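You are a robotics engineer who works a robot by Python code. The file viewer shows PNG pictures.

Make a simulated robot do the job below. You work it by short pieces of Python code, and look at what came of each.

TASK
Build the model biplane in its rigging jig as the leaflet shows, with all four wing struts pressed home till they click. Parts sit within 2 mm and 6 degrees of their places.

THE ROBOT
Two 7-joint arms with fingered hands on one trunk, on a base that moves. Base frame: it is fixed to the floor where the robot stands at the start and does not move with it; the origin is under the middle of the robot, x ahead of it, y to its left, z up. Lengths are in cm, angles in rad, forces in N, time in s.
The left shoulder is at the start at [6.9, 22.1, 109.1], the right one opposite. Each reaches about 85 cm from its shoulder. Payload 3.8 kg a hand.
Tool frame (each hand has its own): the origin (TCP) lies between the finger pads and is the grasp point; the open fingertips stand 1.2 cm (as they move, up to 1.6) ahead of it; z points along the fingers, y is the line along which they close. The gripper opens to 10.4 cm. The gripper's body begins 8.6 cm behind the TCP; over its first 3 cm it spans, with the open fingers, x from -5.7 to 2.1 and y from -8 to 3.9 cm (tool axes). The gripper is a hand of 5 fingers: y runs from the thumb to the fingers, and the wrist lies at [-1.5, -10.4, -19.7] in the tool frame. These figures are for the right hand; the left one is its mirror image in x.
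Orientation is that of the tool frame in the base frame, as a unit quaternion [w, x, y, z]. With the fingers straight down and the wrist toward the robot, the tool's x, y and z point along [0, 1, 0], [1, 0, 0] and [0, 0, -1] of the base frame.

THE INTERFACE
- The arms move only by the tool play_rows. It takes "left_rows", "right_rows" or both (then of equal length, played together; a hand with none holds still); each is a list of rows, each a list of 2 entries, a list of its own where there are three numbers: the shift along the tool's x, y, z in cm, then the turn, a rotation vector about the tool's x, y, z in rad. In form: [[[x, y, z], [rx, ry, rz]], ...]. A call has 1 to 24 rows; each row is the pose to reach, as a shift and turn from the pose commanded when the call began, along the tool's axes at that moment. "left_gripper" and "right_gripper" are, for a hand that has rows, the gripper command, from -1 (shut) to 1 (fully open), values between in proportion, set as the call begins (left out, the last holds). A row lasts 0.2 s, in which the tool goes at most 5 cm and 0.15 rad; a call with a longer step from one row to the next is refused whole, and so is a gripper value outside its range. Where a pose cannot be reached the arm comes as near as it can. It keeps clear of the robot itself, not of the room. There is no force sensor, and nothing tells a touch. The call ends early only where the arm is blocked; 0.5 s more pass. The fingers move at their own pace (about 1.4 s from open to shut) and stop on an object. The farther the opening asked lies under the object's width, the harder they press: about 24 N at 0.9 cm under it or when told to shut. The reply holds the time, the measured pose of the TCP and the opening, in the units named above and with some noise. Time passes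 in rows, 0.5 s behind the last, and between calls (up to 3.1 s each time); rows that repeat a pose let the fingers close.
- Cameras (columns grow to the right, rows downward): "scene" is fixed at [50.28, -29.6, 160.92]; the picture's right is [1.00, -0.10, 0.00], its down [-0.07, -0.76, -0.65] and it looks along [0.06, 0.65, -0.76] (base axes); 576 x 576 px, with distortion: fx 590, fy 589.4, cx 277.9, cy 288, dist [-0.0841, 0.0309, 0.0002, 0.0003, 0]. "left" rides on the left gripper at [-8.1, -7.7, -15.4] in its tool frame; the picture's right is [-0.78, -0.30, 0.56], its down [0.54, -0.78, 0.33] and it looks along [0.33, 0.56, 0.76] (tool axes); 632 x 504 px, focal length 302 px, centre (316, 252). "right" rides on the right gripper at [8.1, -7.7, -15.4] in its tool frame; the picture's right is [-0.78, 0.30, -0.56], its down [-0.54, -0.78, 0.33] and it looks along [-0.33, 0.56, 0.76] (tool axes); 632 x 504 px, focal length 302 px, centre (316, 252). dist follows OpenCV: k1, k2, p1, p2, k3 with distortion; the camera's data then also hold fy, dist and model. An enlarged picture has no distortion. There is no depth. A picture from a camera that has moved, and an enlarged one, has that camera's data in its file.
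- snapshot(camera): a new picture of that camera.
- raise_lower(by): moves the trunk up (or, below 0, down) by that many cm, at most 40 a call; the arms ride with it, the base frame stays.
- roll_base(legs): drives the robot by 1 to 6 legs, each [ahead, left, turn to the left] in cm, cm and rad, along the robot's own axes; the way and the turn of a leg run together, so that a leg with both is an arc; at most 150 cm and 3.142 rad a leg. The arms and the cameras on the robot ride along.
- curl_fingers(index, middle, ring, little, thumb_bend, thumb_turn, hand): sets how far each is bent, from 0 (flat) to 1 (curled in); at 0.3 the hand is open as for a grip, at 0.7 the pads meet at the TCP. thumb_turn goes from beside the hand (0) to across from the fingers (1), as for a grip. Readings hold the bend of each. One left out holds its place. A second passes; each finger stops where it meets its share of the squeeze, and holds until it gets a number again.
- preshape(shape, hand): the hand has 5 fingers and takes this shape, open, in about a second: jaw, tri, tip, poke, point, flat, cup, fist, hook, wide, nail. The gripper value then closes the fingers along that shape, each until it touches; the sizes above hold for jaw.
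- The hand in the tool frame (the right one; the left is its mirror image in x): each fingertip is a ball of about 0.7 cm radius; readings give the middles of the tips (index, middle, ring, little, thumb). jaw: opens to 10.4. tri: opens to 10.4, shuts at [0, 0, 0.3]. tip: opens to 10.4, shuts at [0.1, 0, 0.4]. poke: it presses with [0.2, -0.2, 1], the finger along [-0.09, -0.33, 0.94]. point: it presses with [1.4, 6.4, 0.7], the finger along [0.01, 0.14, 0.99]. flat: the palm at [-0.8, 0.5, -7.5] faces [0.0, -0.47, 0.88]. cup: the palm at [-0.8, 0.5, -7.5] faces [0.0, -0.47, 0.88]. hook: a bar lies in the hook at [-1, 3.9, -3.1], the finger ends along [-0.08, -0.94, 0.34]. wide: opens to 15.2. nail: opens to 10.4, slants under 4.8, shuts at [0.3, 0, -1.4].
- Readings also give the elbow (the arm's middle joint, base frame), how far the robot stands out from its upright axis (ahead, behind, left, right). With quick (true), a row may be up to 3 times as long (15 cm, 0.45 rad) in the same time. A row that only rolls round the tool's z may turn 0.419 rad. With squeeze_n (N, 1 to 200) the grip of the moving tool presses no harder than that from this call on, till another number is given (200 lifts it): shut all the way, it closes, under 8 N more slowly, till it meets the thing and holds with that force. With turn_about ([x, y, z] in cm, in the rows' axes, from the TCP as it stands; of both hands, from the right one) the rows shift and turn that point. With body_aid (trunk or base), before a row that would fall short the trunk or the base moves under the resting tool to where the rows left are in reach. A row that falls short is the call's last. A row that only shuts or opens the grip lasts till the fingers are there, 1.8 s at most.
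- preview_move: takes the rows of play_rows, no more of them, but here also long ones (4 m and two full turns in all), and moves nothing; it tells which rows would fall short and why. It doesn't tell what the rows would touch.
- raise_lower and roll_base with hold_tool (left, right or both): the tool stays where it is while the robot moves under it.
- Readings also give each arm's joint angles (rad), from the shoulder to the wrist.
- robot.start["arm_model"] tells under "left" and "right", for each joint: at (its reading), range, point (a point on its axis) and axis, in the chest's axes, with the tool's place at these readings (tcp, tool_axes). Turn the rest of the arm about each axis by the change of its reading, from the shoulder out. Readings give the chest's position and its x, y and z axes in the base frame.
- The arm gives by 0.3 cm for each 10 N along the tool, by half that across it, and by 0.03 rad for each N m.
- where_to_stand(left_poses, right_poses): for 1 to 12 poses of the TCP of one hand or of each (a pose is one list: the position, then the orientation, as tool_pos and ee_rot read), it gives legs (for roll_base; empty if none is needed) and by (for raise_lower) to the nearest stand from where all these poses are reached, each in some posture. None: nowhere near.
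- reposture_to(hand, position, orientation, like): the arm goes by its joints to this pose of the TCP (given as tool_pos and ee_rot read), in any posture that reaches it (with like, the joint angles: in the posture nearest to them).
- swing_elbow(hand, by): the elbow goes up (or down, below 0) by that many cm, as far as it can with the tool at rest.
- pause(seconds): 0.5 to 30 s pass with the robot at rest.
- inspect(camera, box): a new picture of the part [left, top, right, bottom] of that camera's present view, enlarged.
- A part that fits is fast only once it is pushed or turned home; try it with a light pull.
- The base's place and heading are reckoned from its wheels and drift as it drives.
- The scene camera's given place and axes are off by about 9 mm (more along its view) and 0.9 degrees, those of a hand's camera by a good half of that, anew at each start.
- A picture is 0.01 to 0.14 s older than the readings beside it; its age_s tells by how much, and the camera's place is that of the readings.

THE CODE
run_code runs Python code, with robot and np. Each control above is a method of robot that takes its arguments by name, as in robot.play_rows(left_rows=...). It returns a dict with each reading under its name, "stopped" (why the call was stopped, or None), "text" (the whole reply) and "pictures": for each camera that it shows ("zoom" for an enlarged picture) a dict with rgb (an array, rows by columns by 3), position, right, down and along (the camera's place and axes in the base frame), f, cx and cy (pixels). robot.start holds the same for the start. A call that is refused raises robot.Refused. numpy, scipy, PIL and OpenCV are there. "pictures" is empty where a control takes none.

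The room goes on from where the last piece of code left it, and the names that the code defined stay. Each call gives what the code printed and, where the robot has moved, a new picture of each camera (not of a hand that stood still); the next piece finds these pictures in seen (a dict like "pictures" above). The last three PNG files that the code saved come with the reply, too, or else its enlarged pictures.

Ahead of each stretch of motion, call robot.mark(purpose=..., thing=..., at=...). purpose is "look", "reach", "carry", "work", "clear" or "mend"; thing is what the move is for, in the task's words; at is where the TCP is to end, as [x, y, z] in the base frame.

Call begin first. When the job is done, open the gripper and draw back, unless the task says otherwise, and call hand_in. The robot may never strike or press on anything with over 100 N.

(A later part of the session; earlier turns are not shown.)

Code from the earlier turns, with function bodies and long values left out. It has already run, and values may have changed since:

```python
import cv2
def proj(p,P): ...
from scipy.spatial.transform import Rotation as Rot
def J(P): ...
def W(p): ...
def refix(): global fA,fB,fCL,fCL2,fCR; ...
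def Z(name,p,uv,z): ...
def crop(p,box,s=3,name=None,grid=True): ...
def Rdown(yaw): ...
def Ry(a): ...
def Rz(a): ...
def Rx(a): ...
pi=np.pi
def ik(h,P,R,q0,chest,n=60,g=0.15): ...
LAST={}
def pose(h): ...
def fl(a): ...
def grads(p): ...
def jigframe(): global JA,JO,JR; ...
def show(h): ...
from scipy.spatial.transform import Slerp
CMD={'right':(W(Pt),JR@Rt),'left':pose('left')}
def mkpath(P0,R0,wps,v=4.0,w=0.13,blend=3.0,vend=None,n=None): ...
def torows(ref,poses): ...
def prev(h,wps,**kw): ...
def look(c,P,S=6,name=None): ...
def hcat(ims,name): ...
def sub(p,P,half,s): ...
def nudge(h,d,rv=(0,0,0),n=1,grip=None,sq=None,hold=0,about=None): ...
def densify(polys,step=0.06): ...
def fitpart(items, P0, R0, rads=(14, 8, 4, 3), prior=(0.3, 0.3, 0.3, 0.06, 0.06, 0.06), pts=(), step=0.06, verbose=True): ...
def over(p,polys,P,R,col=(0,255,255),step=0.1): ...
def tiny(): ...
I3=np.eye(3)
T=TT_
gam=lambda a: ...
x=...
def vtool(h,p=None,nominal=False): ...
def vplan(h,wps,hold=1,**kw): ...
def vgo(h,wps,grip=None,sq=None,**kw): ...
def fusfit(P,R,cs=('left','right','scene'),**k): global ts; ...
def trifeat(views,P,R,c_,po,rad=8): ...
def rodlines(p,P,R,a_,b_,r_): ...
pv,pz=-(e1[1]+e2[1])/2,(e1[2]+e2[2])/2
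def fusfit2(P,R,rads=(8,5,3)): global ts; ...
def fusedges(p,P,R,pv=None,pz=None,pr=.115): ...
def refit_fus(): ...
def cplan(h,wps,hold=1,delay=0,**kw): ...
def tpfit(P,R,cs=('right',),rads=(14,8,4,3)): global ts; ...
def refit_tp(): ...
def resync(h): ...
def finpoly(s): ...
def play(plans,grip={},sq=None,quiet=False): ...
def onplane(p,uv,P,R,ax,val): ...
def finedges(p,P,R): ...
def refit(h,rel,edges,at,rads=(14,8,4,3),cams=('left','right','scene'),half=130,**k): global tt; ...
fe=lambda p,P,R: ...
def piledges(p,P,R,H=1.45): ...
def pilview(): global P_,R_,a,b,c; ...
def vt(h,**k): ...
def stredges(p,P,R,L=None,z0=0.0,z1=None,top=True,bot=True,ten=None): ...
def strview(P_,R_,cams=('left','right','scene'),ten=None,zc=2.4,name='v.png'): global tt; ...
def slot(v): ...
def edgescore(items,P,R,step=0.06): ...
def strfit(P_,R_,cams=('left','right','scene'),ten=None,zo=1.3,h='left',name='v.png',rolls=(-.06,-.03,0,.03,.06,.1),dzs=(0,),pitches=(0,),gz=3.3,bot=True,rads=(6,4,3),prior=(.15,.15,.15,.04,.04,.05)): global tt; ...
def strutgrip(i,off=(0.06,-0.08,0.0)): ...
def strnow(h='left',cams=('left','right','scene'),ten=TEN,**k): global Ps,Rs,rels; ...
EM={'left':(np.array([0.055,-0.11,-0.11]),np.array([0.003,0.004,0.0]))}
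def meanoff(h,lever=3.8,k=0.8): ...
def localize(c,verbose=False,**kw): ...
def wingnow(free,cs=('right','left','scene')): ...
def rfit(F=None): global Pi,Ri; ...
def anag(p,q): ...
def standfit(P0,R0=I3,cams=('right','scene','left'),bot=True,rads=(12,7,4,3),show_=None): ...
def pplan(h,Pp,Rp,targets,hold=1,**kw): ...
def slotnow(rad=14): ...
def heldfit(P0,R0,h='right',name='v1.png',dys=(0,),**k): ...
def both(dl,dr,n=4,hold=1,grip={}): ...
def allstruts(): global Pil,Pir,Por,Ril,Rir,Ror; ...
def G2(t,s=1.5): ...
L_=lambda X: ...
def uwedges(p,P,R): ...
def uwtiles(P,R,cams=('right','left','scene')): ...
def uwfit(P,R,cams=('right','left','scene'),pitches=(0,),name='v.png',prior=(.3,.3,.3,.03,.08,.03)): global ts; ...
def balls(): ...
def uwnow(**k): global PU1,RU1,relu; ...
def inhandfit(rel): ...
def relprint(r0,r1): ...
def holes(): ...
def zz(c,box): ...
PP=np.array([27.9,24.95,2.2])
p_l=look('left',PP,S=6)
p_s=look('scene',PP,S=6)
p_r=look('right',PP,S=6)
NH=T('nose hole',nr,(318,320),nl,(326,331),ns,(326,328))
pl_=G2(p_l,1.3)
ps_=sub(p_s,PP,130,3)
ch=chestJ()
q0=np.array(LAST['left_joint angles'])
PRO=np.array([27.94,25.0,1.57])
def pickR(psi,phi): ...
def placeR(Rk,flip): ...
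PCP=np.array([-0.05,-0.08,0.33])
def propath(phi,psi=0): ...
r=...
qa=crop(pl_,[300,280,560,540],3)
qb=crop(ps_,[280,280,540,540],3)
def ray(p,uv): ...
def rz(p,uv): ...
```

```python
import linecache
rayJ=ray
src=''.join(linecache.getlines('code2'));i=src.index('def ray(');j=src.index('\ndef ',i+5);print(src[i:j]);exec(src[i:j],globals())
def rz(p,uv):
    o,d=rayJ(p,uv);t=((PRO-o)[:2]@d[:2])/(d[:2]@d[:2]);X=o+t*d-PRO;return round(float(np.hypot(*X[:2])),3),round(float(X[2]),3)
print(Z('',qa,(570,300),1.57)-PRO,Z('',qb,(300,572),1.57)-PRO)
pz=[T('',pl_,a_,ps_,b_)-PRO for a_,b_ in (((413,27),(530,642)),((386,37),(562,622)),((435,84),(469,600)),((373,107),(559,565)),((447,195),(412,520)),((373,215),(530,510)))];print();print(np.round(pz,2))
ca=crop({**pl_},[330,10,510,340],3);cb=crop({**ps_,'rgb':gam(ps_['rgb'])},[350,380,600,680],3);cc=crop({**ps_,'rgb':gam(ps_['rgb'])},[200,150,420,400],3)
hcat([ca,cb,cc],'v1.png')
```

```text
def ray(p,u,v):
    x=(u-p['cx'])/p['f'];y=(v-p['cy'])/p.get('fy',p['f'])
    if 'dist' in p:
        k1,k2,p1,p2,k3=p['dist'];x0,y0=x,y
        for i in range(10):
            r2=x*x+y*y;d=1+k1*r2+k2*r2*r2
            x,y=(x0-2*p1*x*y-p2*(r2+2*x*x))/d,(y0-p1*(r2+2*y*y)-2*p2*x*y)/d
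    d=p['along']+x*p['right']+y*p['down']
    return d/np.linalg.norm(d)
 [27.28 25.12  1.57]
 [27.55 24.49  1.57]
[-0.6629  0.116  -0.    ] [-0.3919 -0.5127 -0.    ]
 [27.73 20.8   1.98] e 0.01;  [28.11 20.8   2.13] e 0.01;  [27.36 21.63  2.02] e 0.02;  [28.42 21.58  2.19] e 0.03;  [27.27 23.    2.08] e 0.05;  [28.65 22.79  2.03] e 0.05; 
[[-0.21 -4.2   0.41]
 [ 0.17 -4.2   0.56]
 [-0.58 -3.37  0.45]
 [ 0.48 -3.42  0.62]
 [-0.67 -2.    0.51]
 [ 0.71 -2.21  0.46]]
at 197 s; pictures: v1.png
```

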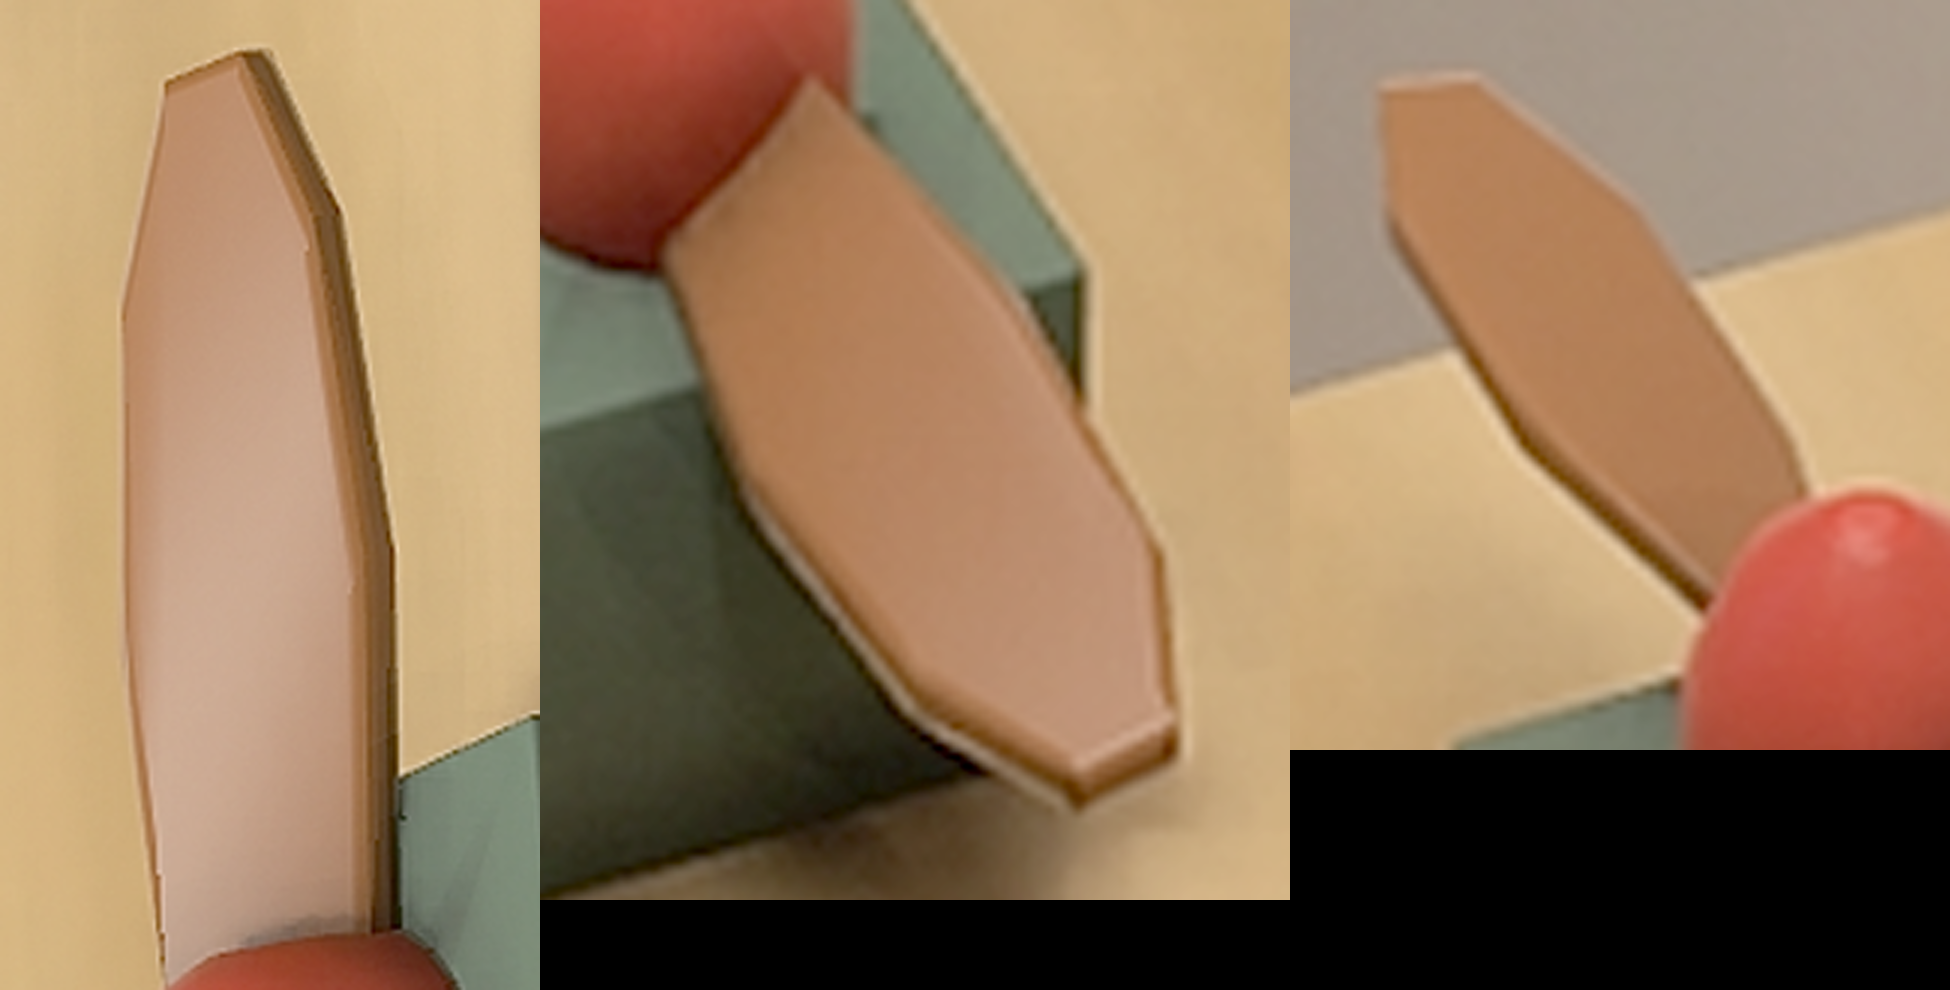

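```python
from scipy.spatial import ConvexHull
from scipy.optimize import minimize
PB=np.array([.42,.66,.55,.2,1.9,3.4,4.2,.42,.35,.09,.7,.75,.44,1.3,.15,1.6]);SHF=[.22,1.2]
def hull3(p,P,R,X):
    uv=proj(p,JO+(P+X@R.T)@JR.T);h=ConvexHull(uv).vertices;return X[np.append(h,h[0])]
def propedges(p,P,R,pb=None,shaft=False,hub=True,blades=(1,-1)):
    b=PB if pb is None else pb;out=[]
    for sg in blades:
        X=np.array([[sg*(k*c*np.cos(b[8])-t*b[9]*np.sin(b[8])),-sg*s,b[7]+k*c*np.sin(b[8])+t*b[9]*np.cos(b[8])] for s,c in zip((.5,b[4],b[5],b[6]),b[:4]) for k in(1,-1) for t in(1,-1)])
        H_=hull3(p,P,R,X)
        for A_,B_ in zip(H_[:-1],H_[1:]):
            if abs(A_[1])>abs(B_[1]): A_,B_=B_,A_
            if abs(B_[1])<1: continue
            if abs(A_[1])<1: A_=A_+(B_-A_)*.55
            if np.linalg.norm(A_-B_)>.15: out.append(np.array([A_,B_]))
    a_=np.linspace(0,2*pi,48,endpoint=False);cs=lambda r,z:np.stack([r*np.cos(a_),r*np.sin(a_),np.full(48,z)],1)
    if hub: out.append(hull3(p,P,R,np.vstack([cs(b[10],0),cs(b[10],b[11]),cs(b[12],b[13]),cs(b[14],b[15])])))
    if shaft:
        C=(J(p['position'])-P)@R;d=C[:2]/np.linalg.norm(C[:2]);e=np.array([-d[1],d[0]])
        for s_ in(1,-1): out.append(np.array([[*(s_*SHF[0]*e),-.15],[*(s_*SHF[0]*e),-SHF[1]]]))
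    return out
def edgeres(p,pl,P,R,rad=5):
    X,Tn=densify(pl,0.06);uv=proj(p,JO+(P+X@R.T)@JR.T);t=proj(p,JO+(P+(X+Tn*.01)@R.T)@JR.T)-uv;t/=np.linalg.norm(t,axis=1)[:,None];n=np.stack([-t[:,1],t[:,0]],1)
    return uv,n
vs=[p_l,p_s,p_r,fA];PP0=np.array([27.94,25.0,1.57])
def blurg(p,s):
    gx,gy=grads(p);return cv2.GaussianBlur(np.sqrt((gx**2+gy**2).sum(2)).astype(np.float32),(0,0),s)
for s in (2.5,1.0):
    GG=[blurg(p,s) for p in vs]
    def cost(x):
        P=PP0+x[16:19]*[1,1,0];R=Rz(x[19]*.3);tot=0
        for p,g in zip(vs,GG):
            uv,n=edgeres(p,propedges(p,P,R,x[:16]),P,R);ok=(uv[:,0]>2)&(uv[:,1]>2)&(uv[:,0]<g.shape[1]-3)&(uv[:,1]<g.shape[0]-3)
            if ok.sum()>5: u=uv[ok].astype(np.float32)[:,None];tot+=np.sqrt(cv2.remap(g,u[...,0],u[...,1],cv2.INTER_LINEAR)).mean()
        return -tot+0.05*((x-x0)**2).sum()
    if s==2.5: x0=np.concatenate([PB,np.zeros(4)]);x=x0.copy()
    for step in (.04,.02,.01):
        for rep in range(3):
            for i in range(20):
                c0=cost(x)
                for sg in(1,-1):
                    y=x.copy();y[i]+=sg*step
                    if cost(y)<c0: x=y;break
    print(x.round(3))
PB=x[:16];PRO=PP0+x[16:19]*[1,1,0];RPR=Rz(x[19]*.3)
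hcat([over(q,propedges(q,PRO,RPR),PRO,RPR,step=.06) for q in (G2(p_l,1.3),sub({**p_s,'rgb':gam(p_s['rgb'])},PP,130,3))],'v.png')
```

```text
[ 0.4   0.61  0.51  0.21  1.99  3.34  4.18  0.4   0.4   0.07  0.69  0.84  0.48  1.3   0.15  1.6   0.   -0.02  0.    0.  ]
[ 0.44  0.61  0.51  0.22  2.02  3.39  4.18  0.4   0.4   0.07  0.69  0.83  0.49  1.29  0.15  1.61  0.   -0.02  0.    0.  ]
at 197 s; pictures: v.png
```

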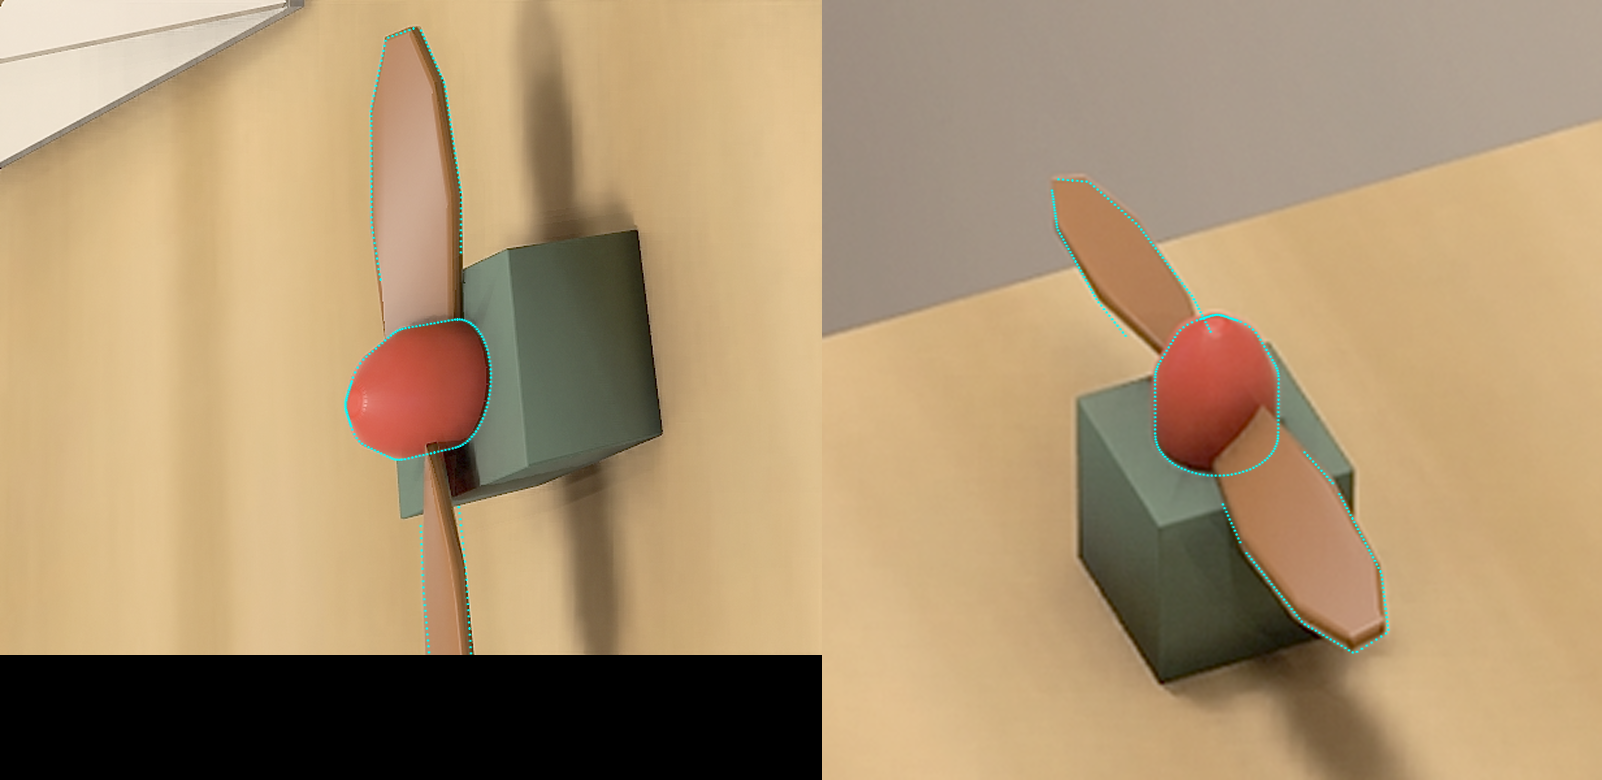

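```python
Rk=Ry(-.05)@Rx(-.15)@Rdown(0);PCP=np.array([-0.03,-0.08,0.33])
Gp=PRO+[0,0,.70]-Rk@PCP;Gc=Gp-np.array([.05,-.08,-.12]);print(Gp)
Rr0=JR.T@CMD['right'][1];Pr0=J(CMD['right'][0]);RV=Rx(.3)@Rdown(1.45)
wr=[(Pr0+[-.05,0,3.6],Rr0),([8,-12,13.6],Rx(.12)@Rdown(.8)),([10,-19.5,11.5],Rx(.25)@Rdown(1.3)),([10.5,-21.5,6.5],RV)]
wl=[([17,23,11.5],Rx(-.08)@Rdown(-.75)),(Gc+[-.3,0,4.5],Rk),(Gc,Rk)]
prev('right',wr,blend=1.2);prev('left',wl,blend=1.5)
a_=cplan('right',wr,blend=1.2,v=3.0);b_=cplan('left',wl,blend=1.5,v=3.0)
print([J(p[0]).round(1).tolist() for p in a_[1]]);print([J(p[0]).round(1).tolist() for p in b_[1]]);tiny()
```

```text
[28.0038 25.059   2.5954]
14 every row is in reach
right fingertips at the last pose, as now bent (base frame): [[56.0, 12.6, 89.9], [57.7, 13.0, 89.8], [60.7, 8.0, 94.6], [61.8, 7.8, 95.1], [58.1, 6.8, 88.1]]
15 every row is in reach
left fingertips at the last pose, as now bent (base frame): [[61.4, 60.3, 85.3], [58.4, 60.9, 90.2], [57.5, 62.5, 90.7], [56.9, 63.6, 91.2], [57.5, 59.0, 85.2]]
[[5.1, 0.1, 11.4], [5.2, -0.7, 13.6], [5.7, -2.6, 13.6], [6.1, -4.4, 13.6], [6.6, -6.3, 13.6], [7.1, -8.2, 13.6], [7.5, -10.0, 13.6], [8.0, -11.9, 13.6], [8.4, -13.7, 13.1], [8.9, -15.5, 12.6], [9.4, -17.3, 12.1], [9.9, -19.1, 11.5], [10.2, -20.4, 9.2], [10.4, -21.1, 7.4], [10.5, -21.5, 6.5], [10.5, -21.5, 6.5]]
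[[8.2, 20.7, 12.0], [9.7, 21.1, 11.9], [11.2, 21.5, 11.8], [12.7, 21.9, 11.7], [14.2, 22.3, 11.6], [15.7, 22.7, 11.6], [17.3, 23.0, 11.4], [19.1, 23.4, 10.7], [20.9, 23.8, 9.9], [22.7, 24.2, 9.2], [24.6, 24.5, 8.5], [26.4, 24.9, 7.7], [27.8, 25.1, 5.7], [27.9, 25.1, 3.7], [28.0, 25.1, 2.7], [28.0, 25.1, 2.7]]
at 197 s; pictures: scene, t.png
```

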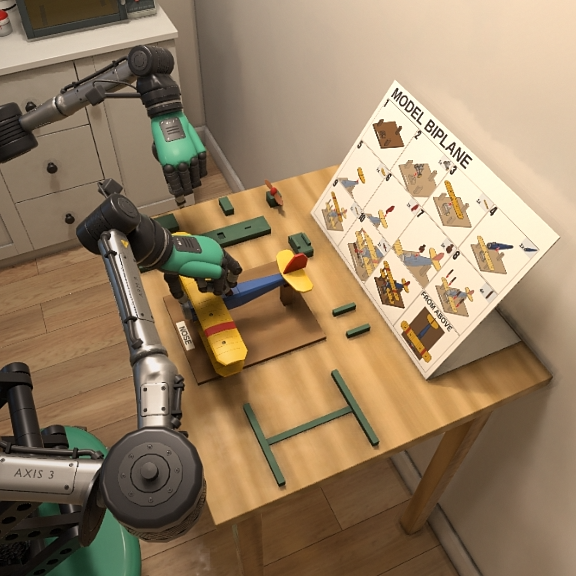

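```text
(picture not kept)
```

```python
import inspect as _i
print(wr); print(wl)
show('left'); show('right')
print(PB, PRO, SHF, NH, PCP)
```

```text
[(array([ 5.0264,  0.063 , 13.5791]), array([[ 0.0056,  0.9996,  0.0277],
       [ 0.9999, -0.0052, -0.0127],
       [-0.0125,  0.0277, -0.9995]])), ([8, -12, 13.6], array([[-0.7174,  0.6967,  0.    ],
       [ 0.6917,  0.7122,  0.1197],
       [ 0.0834,  0.0859, -0.9928]])), ([10, -19.5, 11.5], array([[-0.9636,  0.2675,  0.    ],
       [ 0.2592,  0.9336,  0.2474],
       [ 0.0662,  0.2384, -0.9689]])), ([10.5, -21.5, 6.5], array([[-0.9927,  0.1205,  0.    ],
       [ 0.1151,  0.9484,  0.2955],
       [ 0.0356,  0.2934, -0.9553]]))]
[([17, 23, 11.5], array([[ 0.6816,  0.7317,  0.    ],
       [ 0.7293, -0.6795, -0.0799],
       [-0.0585,  0.0545, -0.9968]])), (array([27.6538, 25.139 ,  7.2154]), array([[ 0.0075,  0.9988,  0.0494],
       [ 0.9888,  0.    , -0.1494],
       [-0.1493,  0.05  , -0.9875]])), (array([27.9538, 25.139 ,  2.7154]), array([[ 0.0075,  0.9988,  0.0494],
       [ 0.9888,  0.    , -0.1494],
       [-0.1493,  0.05  , -0.9875]]))]
left J [ 7.623 20.349 11.773] yaw -1.5674 z [-0.0042 -0.052  -0.9986] w 2.72 q [1.197, 0.819, -0.625, 1.651, 1.765, -1.646, -0.859] t 197.2
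right J [5.084 0.107 9.713] yaw -0.0013 z [ 0.0321 -0.0138 -0.9994] w 4.9 q [1.693, 0.59, -1.4, 2.122, 0.894, -1.672, 1.447] t 197.2
[0.44 0.61 0.51 0.22 2.02 3.39 4.18 0.4  0.4  0.07 0.69 0.83 0.49 1.29 0.15 1.61] [27.94 24.98  1.57] [0.22, 1.2] [ 1.3721 -0.0012  6.165 ] [-0.03 -0.08  0.33]
at 197 s; pictures: none, as the robot has not moved
```

```python
from PIL import Image
s=robot.snapshot(camera='scene')['pictures']['scene']
Image.fromarray(s['rgb']).resize((1152,1152),Image.LANCZOS).save('s.png')
l=robot.snapshot(camera='left')['pictures']['left']
Image.fromarray(l['rgb']).resize((1264,1008),Image.LANCZOS).save('l.png')
print(Gp,Rk)
```

```text
[28.0038 25.059   2.5954] [[ 0.0075  0.9988  0.0494]
 [ 0.9888  0.     -0.1494]
 [-0.1493  0.05   -0.9875]]
at 197 s; pictures: s.png, l.png
```

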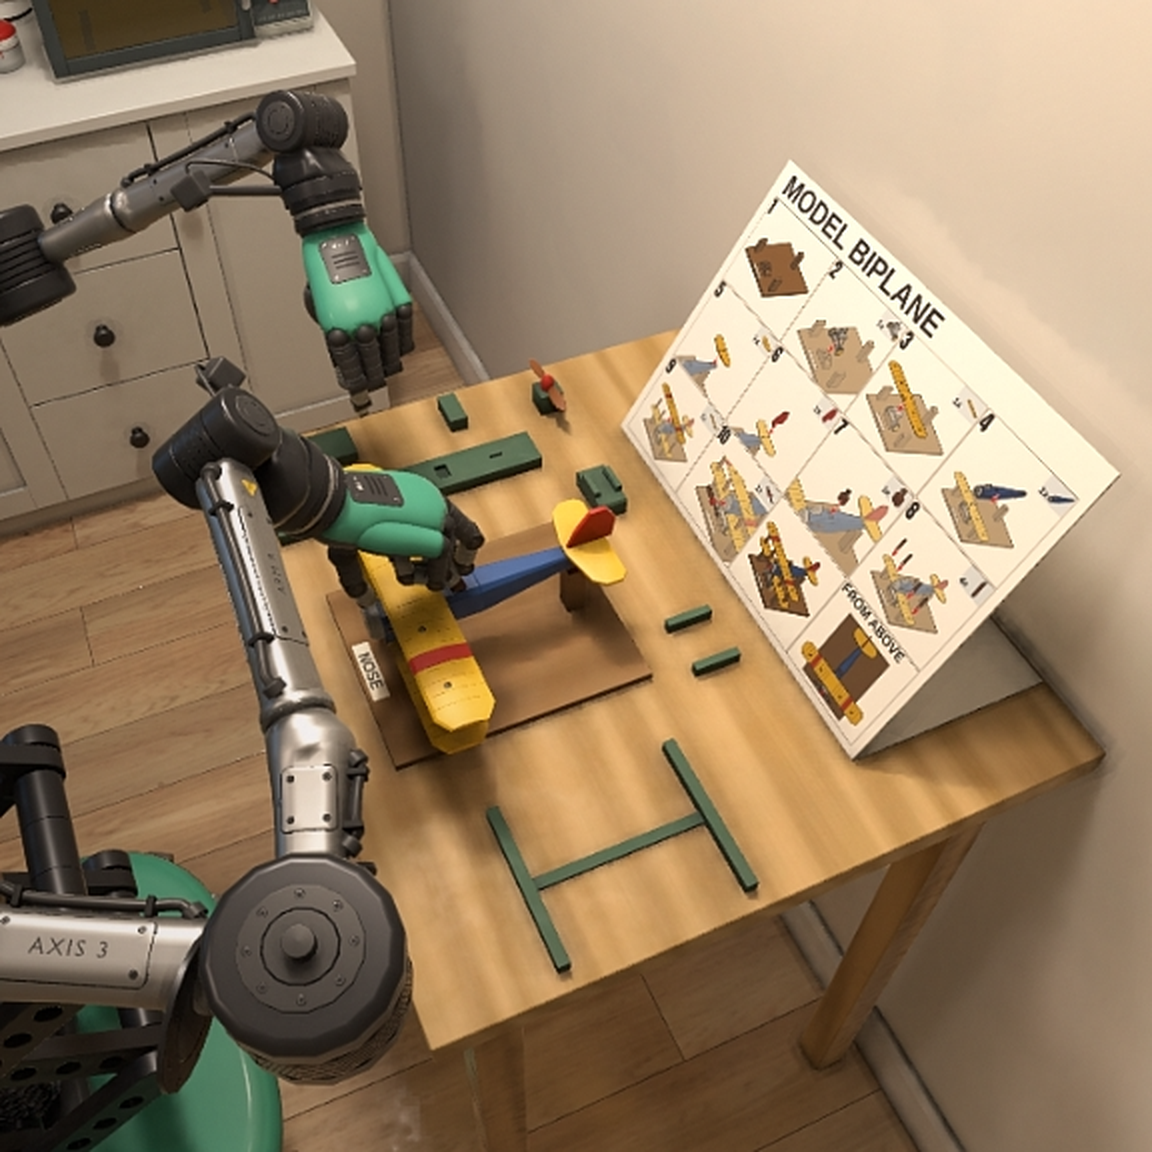

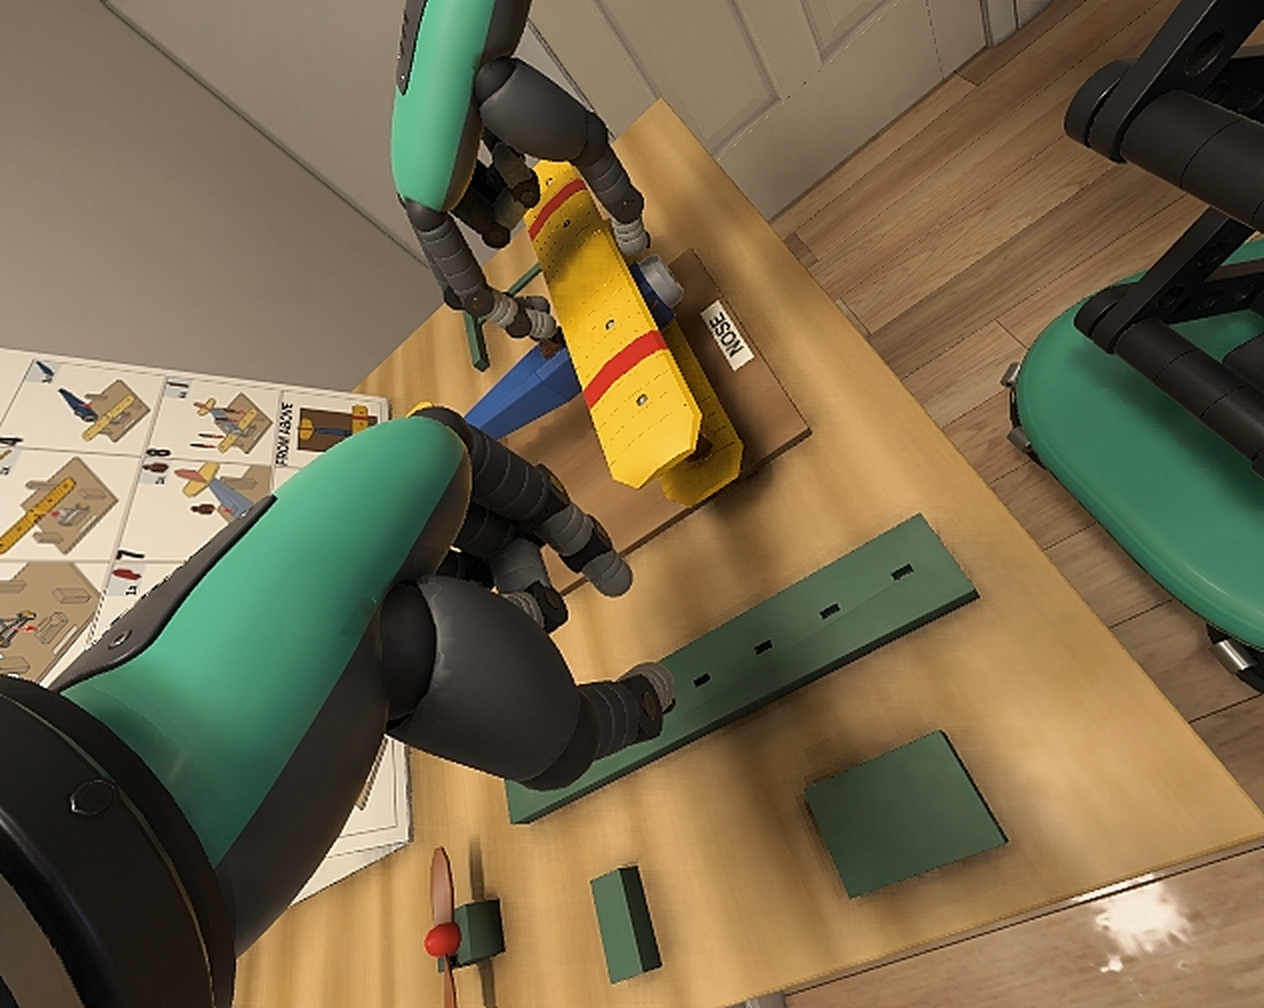

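```python
z1=robot.inspect(camera='scene',box=[335,205,425,295])['pictures']['zoom']
z2=robot.inspect(camera='scene',box=[360,250,450,340])['pictures']['zoom']
z3=robot.inspect(camera='scene',box=[380,285,470,375])['pictures']['zoom']
im=np.hstack([z['rgb'] for z in (z1,z2,z3)]);print(im.shape)
Image.fromarray(im).save('leaf.png')
```

```text
(576, 1728, 3)
at 197 s; pictures: leaf.png
```

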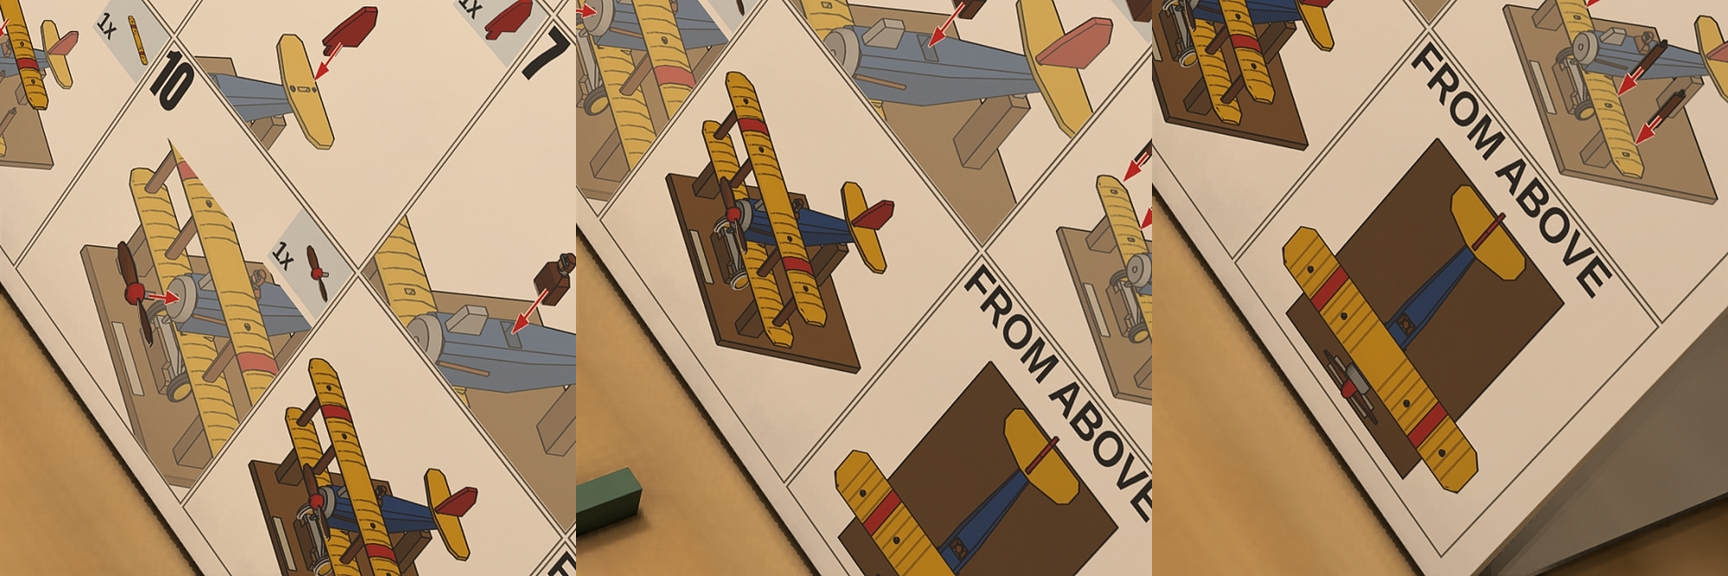

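```python
for nm,pl in (('right',a_),('left',b_)):
    print(nm,len(pl[1]),'ref',J(pl[0][0]).round(2))
    for P_,R_ in pl[1]: print('   ',J(P_).round(2),(JR.T@R_)[:,2].round(2))
print(EM)
```

```text
right 16 ref [5.08 0.06 9.98]
    [ 5.06  0.06 11.42] [ 0.03 -0.01 -1.  ]
    [ 5.23 -0.75 13.58] [ 0.03 -0.   -1.  ]
    [ 5.68 -2.6  13.58] [ 0.03  0.02 -1.  ]
    [ 6.14 -4.45 13.59] [ 0.03  0.04 -1.  ]
    [ 6.6  -6.3  13.59] [ 0.03  0.06 -1.  ]
    [ 7.05 -8.15 13.59] [ 0.02  0.08 -1.  ]
    [  7.51 -10.    13.6 ] [ 0.01  0.1  -0.99]
    [  7.97 -11.85  13.57] [ 0.    0.12 -0.99]
    [  8.45 -13.68  13.13] [ 0.01  0.15 -0.99]
    [  8.93 -15.49  12.62] [ 0.01  0.18 -0.98]
    [  9.42 -17.31  12.11] [ 0.01  0.21 -0.98]
    [  9.9  -19.12  11.55] [ 0.    0.24 -0.97]
    [ 10.23 -20.43   9.17] [ 0.    0.27 -0.96]
    [ 10.41 -21.14   7.39] [ 0.    0.29 -0.96]
    [ 10.5 -21.5   6.5] [ 0.    0.3  -0.96]
    [ 10.5 -21.5   6.5] [ 0.    0.3  -0.96]
left 16 ref [ 7.5 20.5 12. ]
    [ 8.25 20.7  11.96] [-0.   -0.05 -1.  ]
    [ 9.74 21.09 11.88] [-0.   -0.06 -1.  ]
    [11.23 21.48 11.8 ] [-0.   -0.06 -1.  ]
    [12.72 21.87 11.73] [-0.   -0.07 -1.  ]
    [14.21 22.27 11.65] [-0.   -0.07 -1.  ]
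    [15.7  22.66 11.57] [-0.   -0.08 -1.  ]
    [17.26 23.05 11.36] [ 0.   -0.08 -1.  ]
    [19.07 23.42 10.67] [ 0.01 -0.1  -1.  ]
    [20.91 23.78  9.93] [ 0.01 -0.11 -0.99]
    [22.74 24.15  9.19] [ 0.02 -0.12 -0.99]
    [24.57 24.52  8.45] [ 0.03 -0.13 -0.99]
    [26.41 24.89  7.72] [ 0.04 -0.14 -0.99]
    [27.76 25.14  5.68] [ 0.05 -0.15 -0.99]
    [27.89 25.14  3.7 ] [ 0.05 -0.15 -0.99]
    [27.95 25.14  2.72] [ 0.05 -0.15 -0.99]
    [27.95 25.14  2.72] [ 0.05 -0.15 -0.99]
{'left': (array([ 0.055, -0.11 , -0.11 ]), array([0.003, 0.004, 0.   ])), 'right': (array([ 0.02,  0.03, -0.12]), array([0., 0., 0.]))}
at 197 s; pictures: none, as the robot has not moved
```

```python
robot.mark(purpose='reach',thing='propeller',at=fl(W(Gp)))
r=play({'right':a_,'left':b_},{'left':3.0})
localize('left');localize('right');vt('left');vt('right')
```

```text
right J [ 10.547 -21.412   6.313] yaw 1.4455 z [-0.0006  0.2978 -0.9546] w 4.87 q [1.276, 1.093, -1.016, 1.461, 2.227, -1.299, -1.225] t 200.8
   rows 16 meas-cmd [ 0.047  0.088 -0.187] [0.0024 0.0002 0.0012]
left J [27.889 25.014  2.543] yaw -0.0004 z [ 0.0424 -0.144  -0.9887] w 3.04 q [1.237, 0.613, -0.808, 1.257, 0.855, -1.117, 0.457] t 200.8
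   rows 16 meas-cmd [-0.065 -0.125 -0.173] [ 0.0055  0.0071 -0.0001]
left located on 8 of 11 rms 0.47; right located on 15 of 51 rms 0.61; left located on 10 of 11 rms 0.67;    vision TCP [27.896 25.056  2.508] z [ 0.0425 -0.1409 -0.9891] tips [[30.11, 25.07, 2.13], [27.32, 26.46, 7.12], [25.68, 25.0, 2.12]]
   vision-cmd [-0.058 -0.083 -0.208] [0.0086 0.007  0.    ]
right located on 18 of 51 rms 0.85;    vision TCP [ 10.566 -21.507   6.351] z [ 0.0007  0.3002 -0.9539] tips [[10.04, -18.36, 6.91], [11.72, -18.54, 6.89], [10.18, -24.54, 5.17]]
   vision-cmd [ 0.066 -0.007 -0.149] [ 0.0049 -0.0006 -0.0007]
at 201 s; pictures: scene, right, left, 4940_zoom.png, 4941_zoom.png, 4942_zoom.png
```

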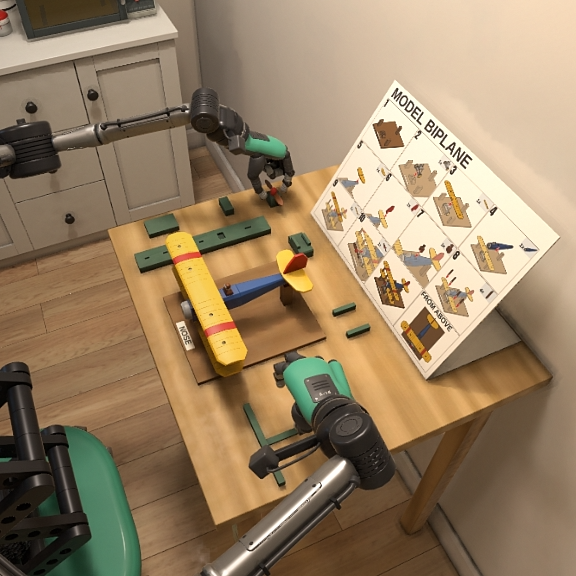

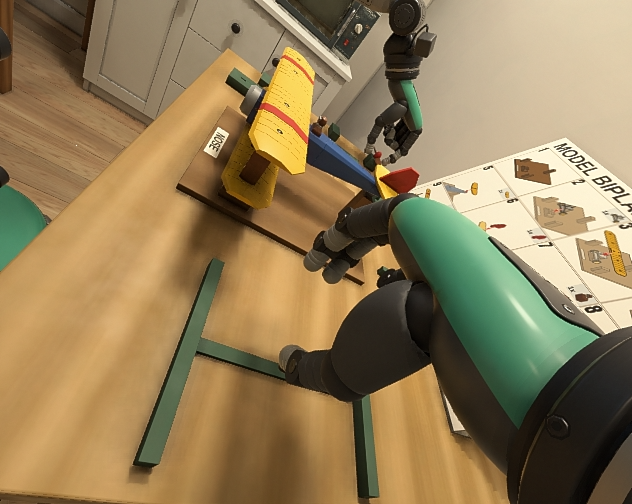

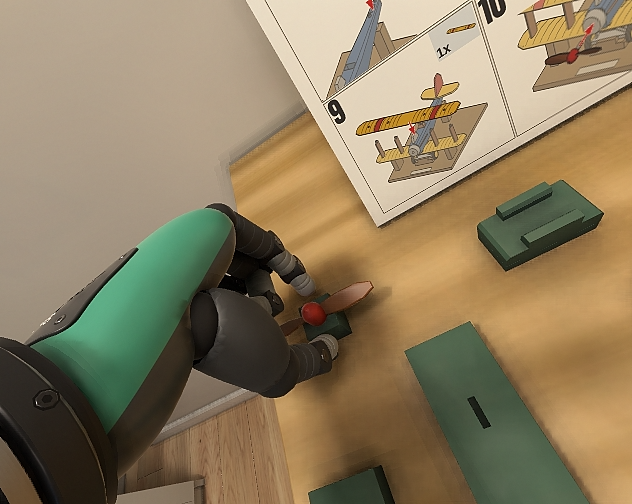

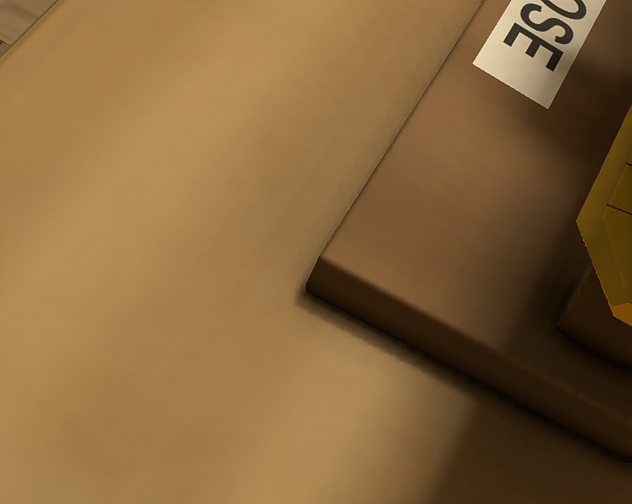

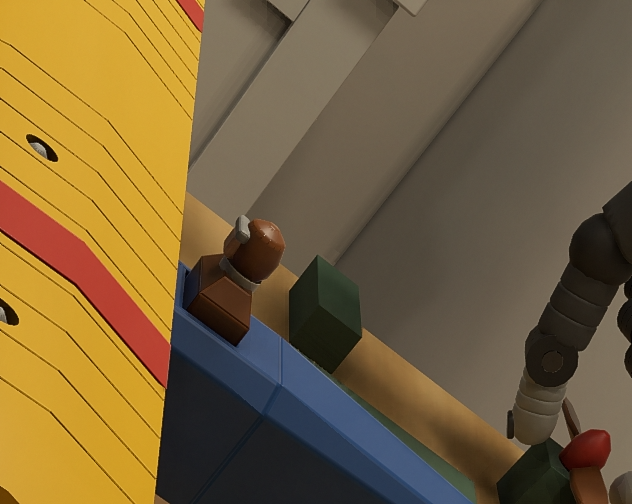

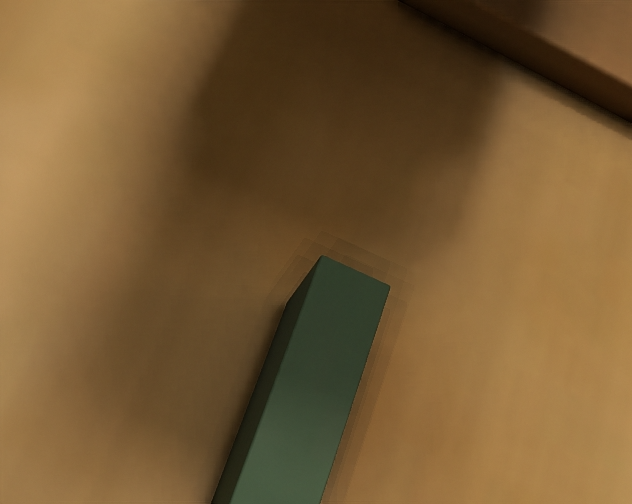

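```python
tl=look('left',PRO+[0,0,.5],6);tr=look('right',PRO+[0,0,.5],6);ts=look('scene',PRO+[0,0,.5],6)
Pp,Rp=fitpart([(tl,propedges(tl,PRO,RPR)),(tr,propedges(tr,PRO,RPR)),(ts,propedges(ts,PRO,RPR))],PRO,RPR,rads=(8,4,3),prior=(.2,.2,.1,.02,.02,.05))
hcat([over(t,propedges(t,Pp,Rp),Pp,Rp) for t in (tl,tr,ts)],'p.png')
hcat([t['rgb'] for t in (tl,tr,ts)],'p2.png')
P_,R_=vtool('left');print('pinch centre',P_+R_@PCP, 'rel to hub', P_+R_@PCP-Pp)
```

```text
part at [27.936 25.001  1.561] rot [-0.0083  0.0121 -0.0082] sd [0.006 0.006 0.009 0.004 0.008 0.003] inl [0.54, 0.69, 0.79]
pinch centre [27.8298 24.98    2.1822] rel to hub [-0.1066 -0.0212  0.6216]
at 201 s; pictures: p.png, p2.png
```

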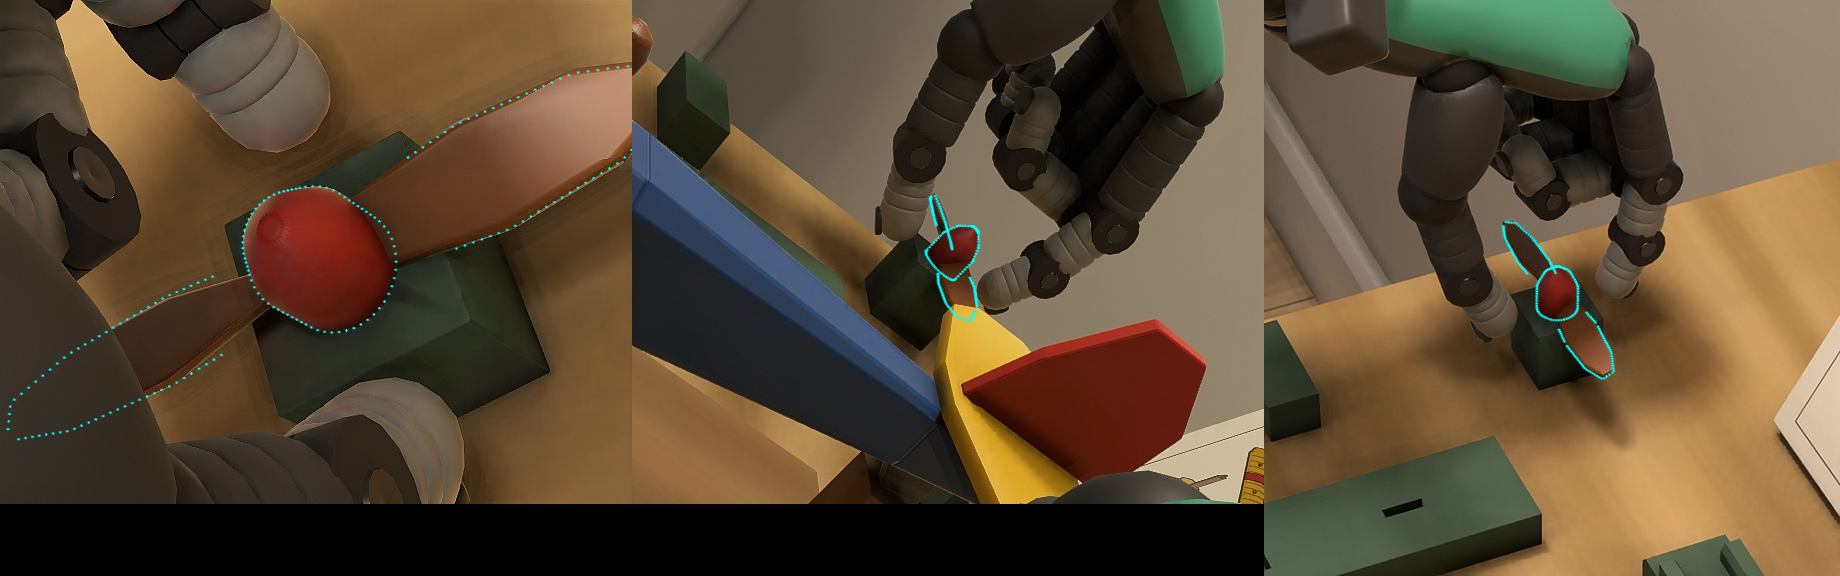

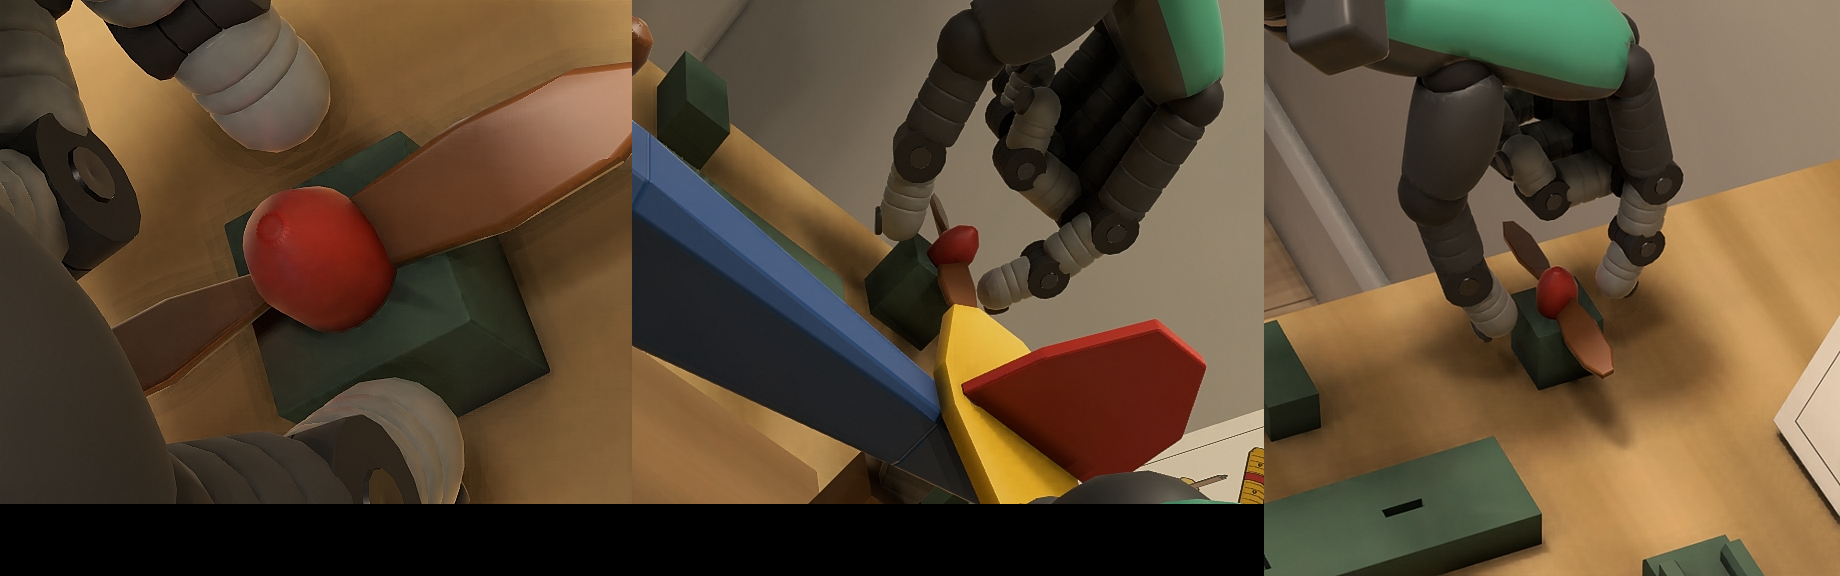

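```python
nudge('left',[0.09,0.0,0.12])
localize('left');vt('left');P_,R_=vtool('left');print('pinch rel', P_+R_@PCP-Pp)
tiny()
```

```text
left J [27.94  25.007  2.703] yaw -0.0004 z [ 0.0424 -0.144  -0.9887] w 3.04 q [1.243, 0.609, -0.808, 1.25, 0.857, -1.121, 0.456] t 201.2
   rows 1 meas-cmd [-0.103 -0.132 -0.133] [ 0.0055  0.0071 -0.0001]
left located on 8 of 11 rms 0.45; left located on 10 of 11 rms 0.7;    vision TCP [27.944 25.075  2.67 ] z [ 0.043  -0.1403 -0.9892] tips [[30.16, 25.09, 2.29], [27.36, 26.48, 7.28], [25.73, 25.02, 2.28]]
   vision-cmd [-0.099 -0.065 -0.166] [0.0092 0.0066 0.0005]
pinch rel [-0.0585 -0.0027  0.7835]
at 201 s; pictures: scene, t.png
```

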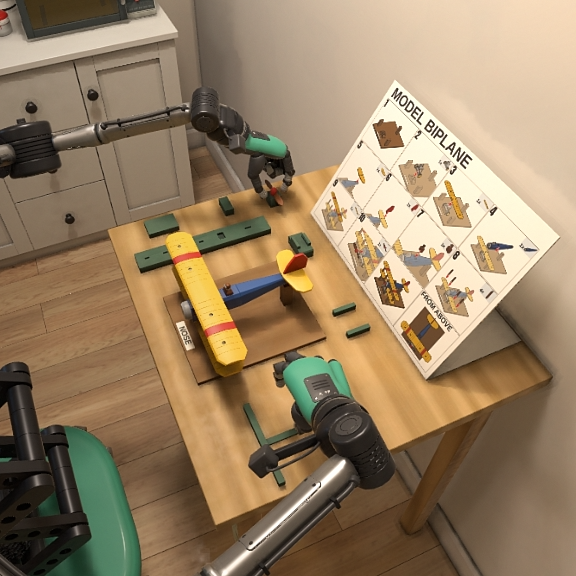

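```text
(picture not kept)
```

```python
localize('right')
tl=look('left',PRO+[0,0,.5],6);tr=look('right',PRO+[0,0,.5],6);ts=look('scene',PRO+[0,0,.5],6)
def ballring(p,C,r):
    d=J(p['position'])-C;d/=np.linalg.norm(d);e1=np.cross(d,[0,0,1.]);e1/=np.linalg.norm(e1);e2=np.cross(d,e1);a=np.linspace(0,2*pi,40)
    return C+r*(np.cos(a)[:,None]*e1+np.sin(a)[:,None]*e2)
Ci,Ct=np.array([30.16,25.09,2.29]),np.array([25.73,25.02,2.28])
ims=[]
for t in (tl,tr,ts):
    ims.append(over(t,[ballring(t,Ci,.7),ballring(t,Ct,.7)],np.zeros(3),I3))
hcat(ims,'p.png')
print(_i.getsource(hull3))
```

```text
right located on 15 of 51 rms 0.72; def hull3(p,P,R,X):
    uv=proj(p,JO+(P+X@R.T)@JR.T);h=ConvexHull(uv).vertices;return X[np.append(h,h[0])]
at 201 s; pictures: p.png
```

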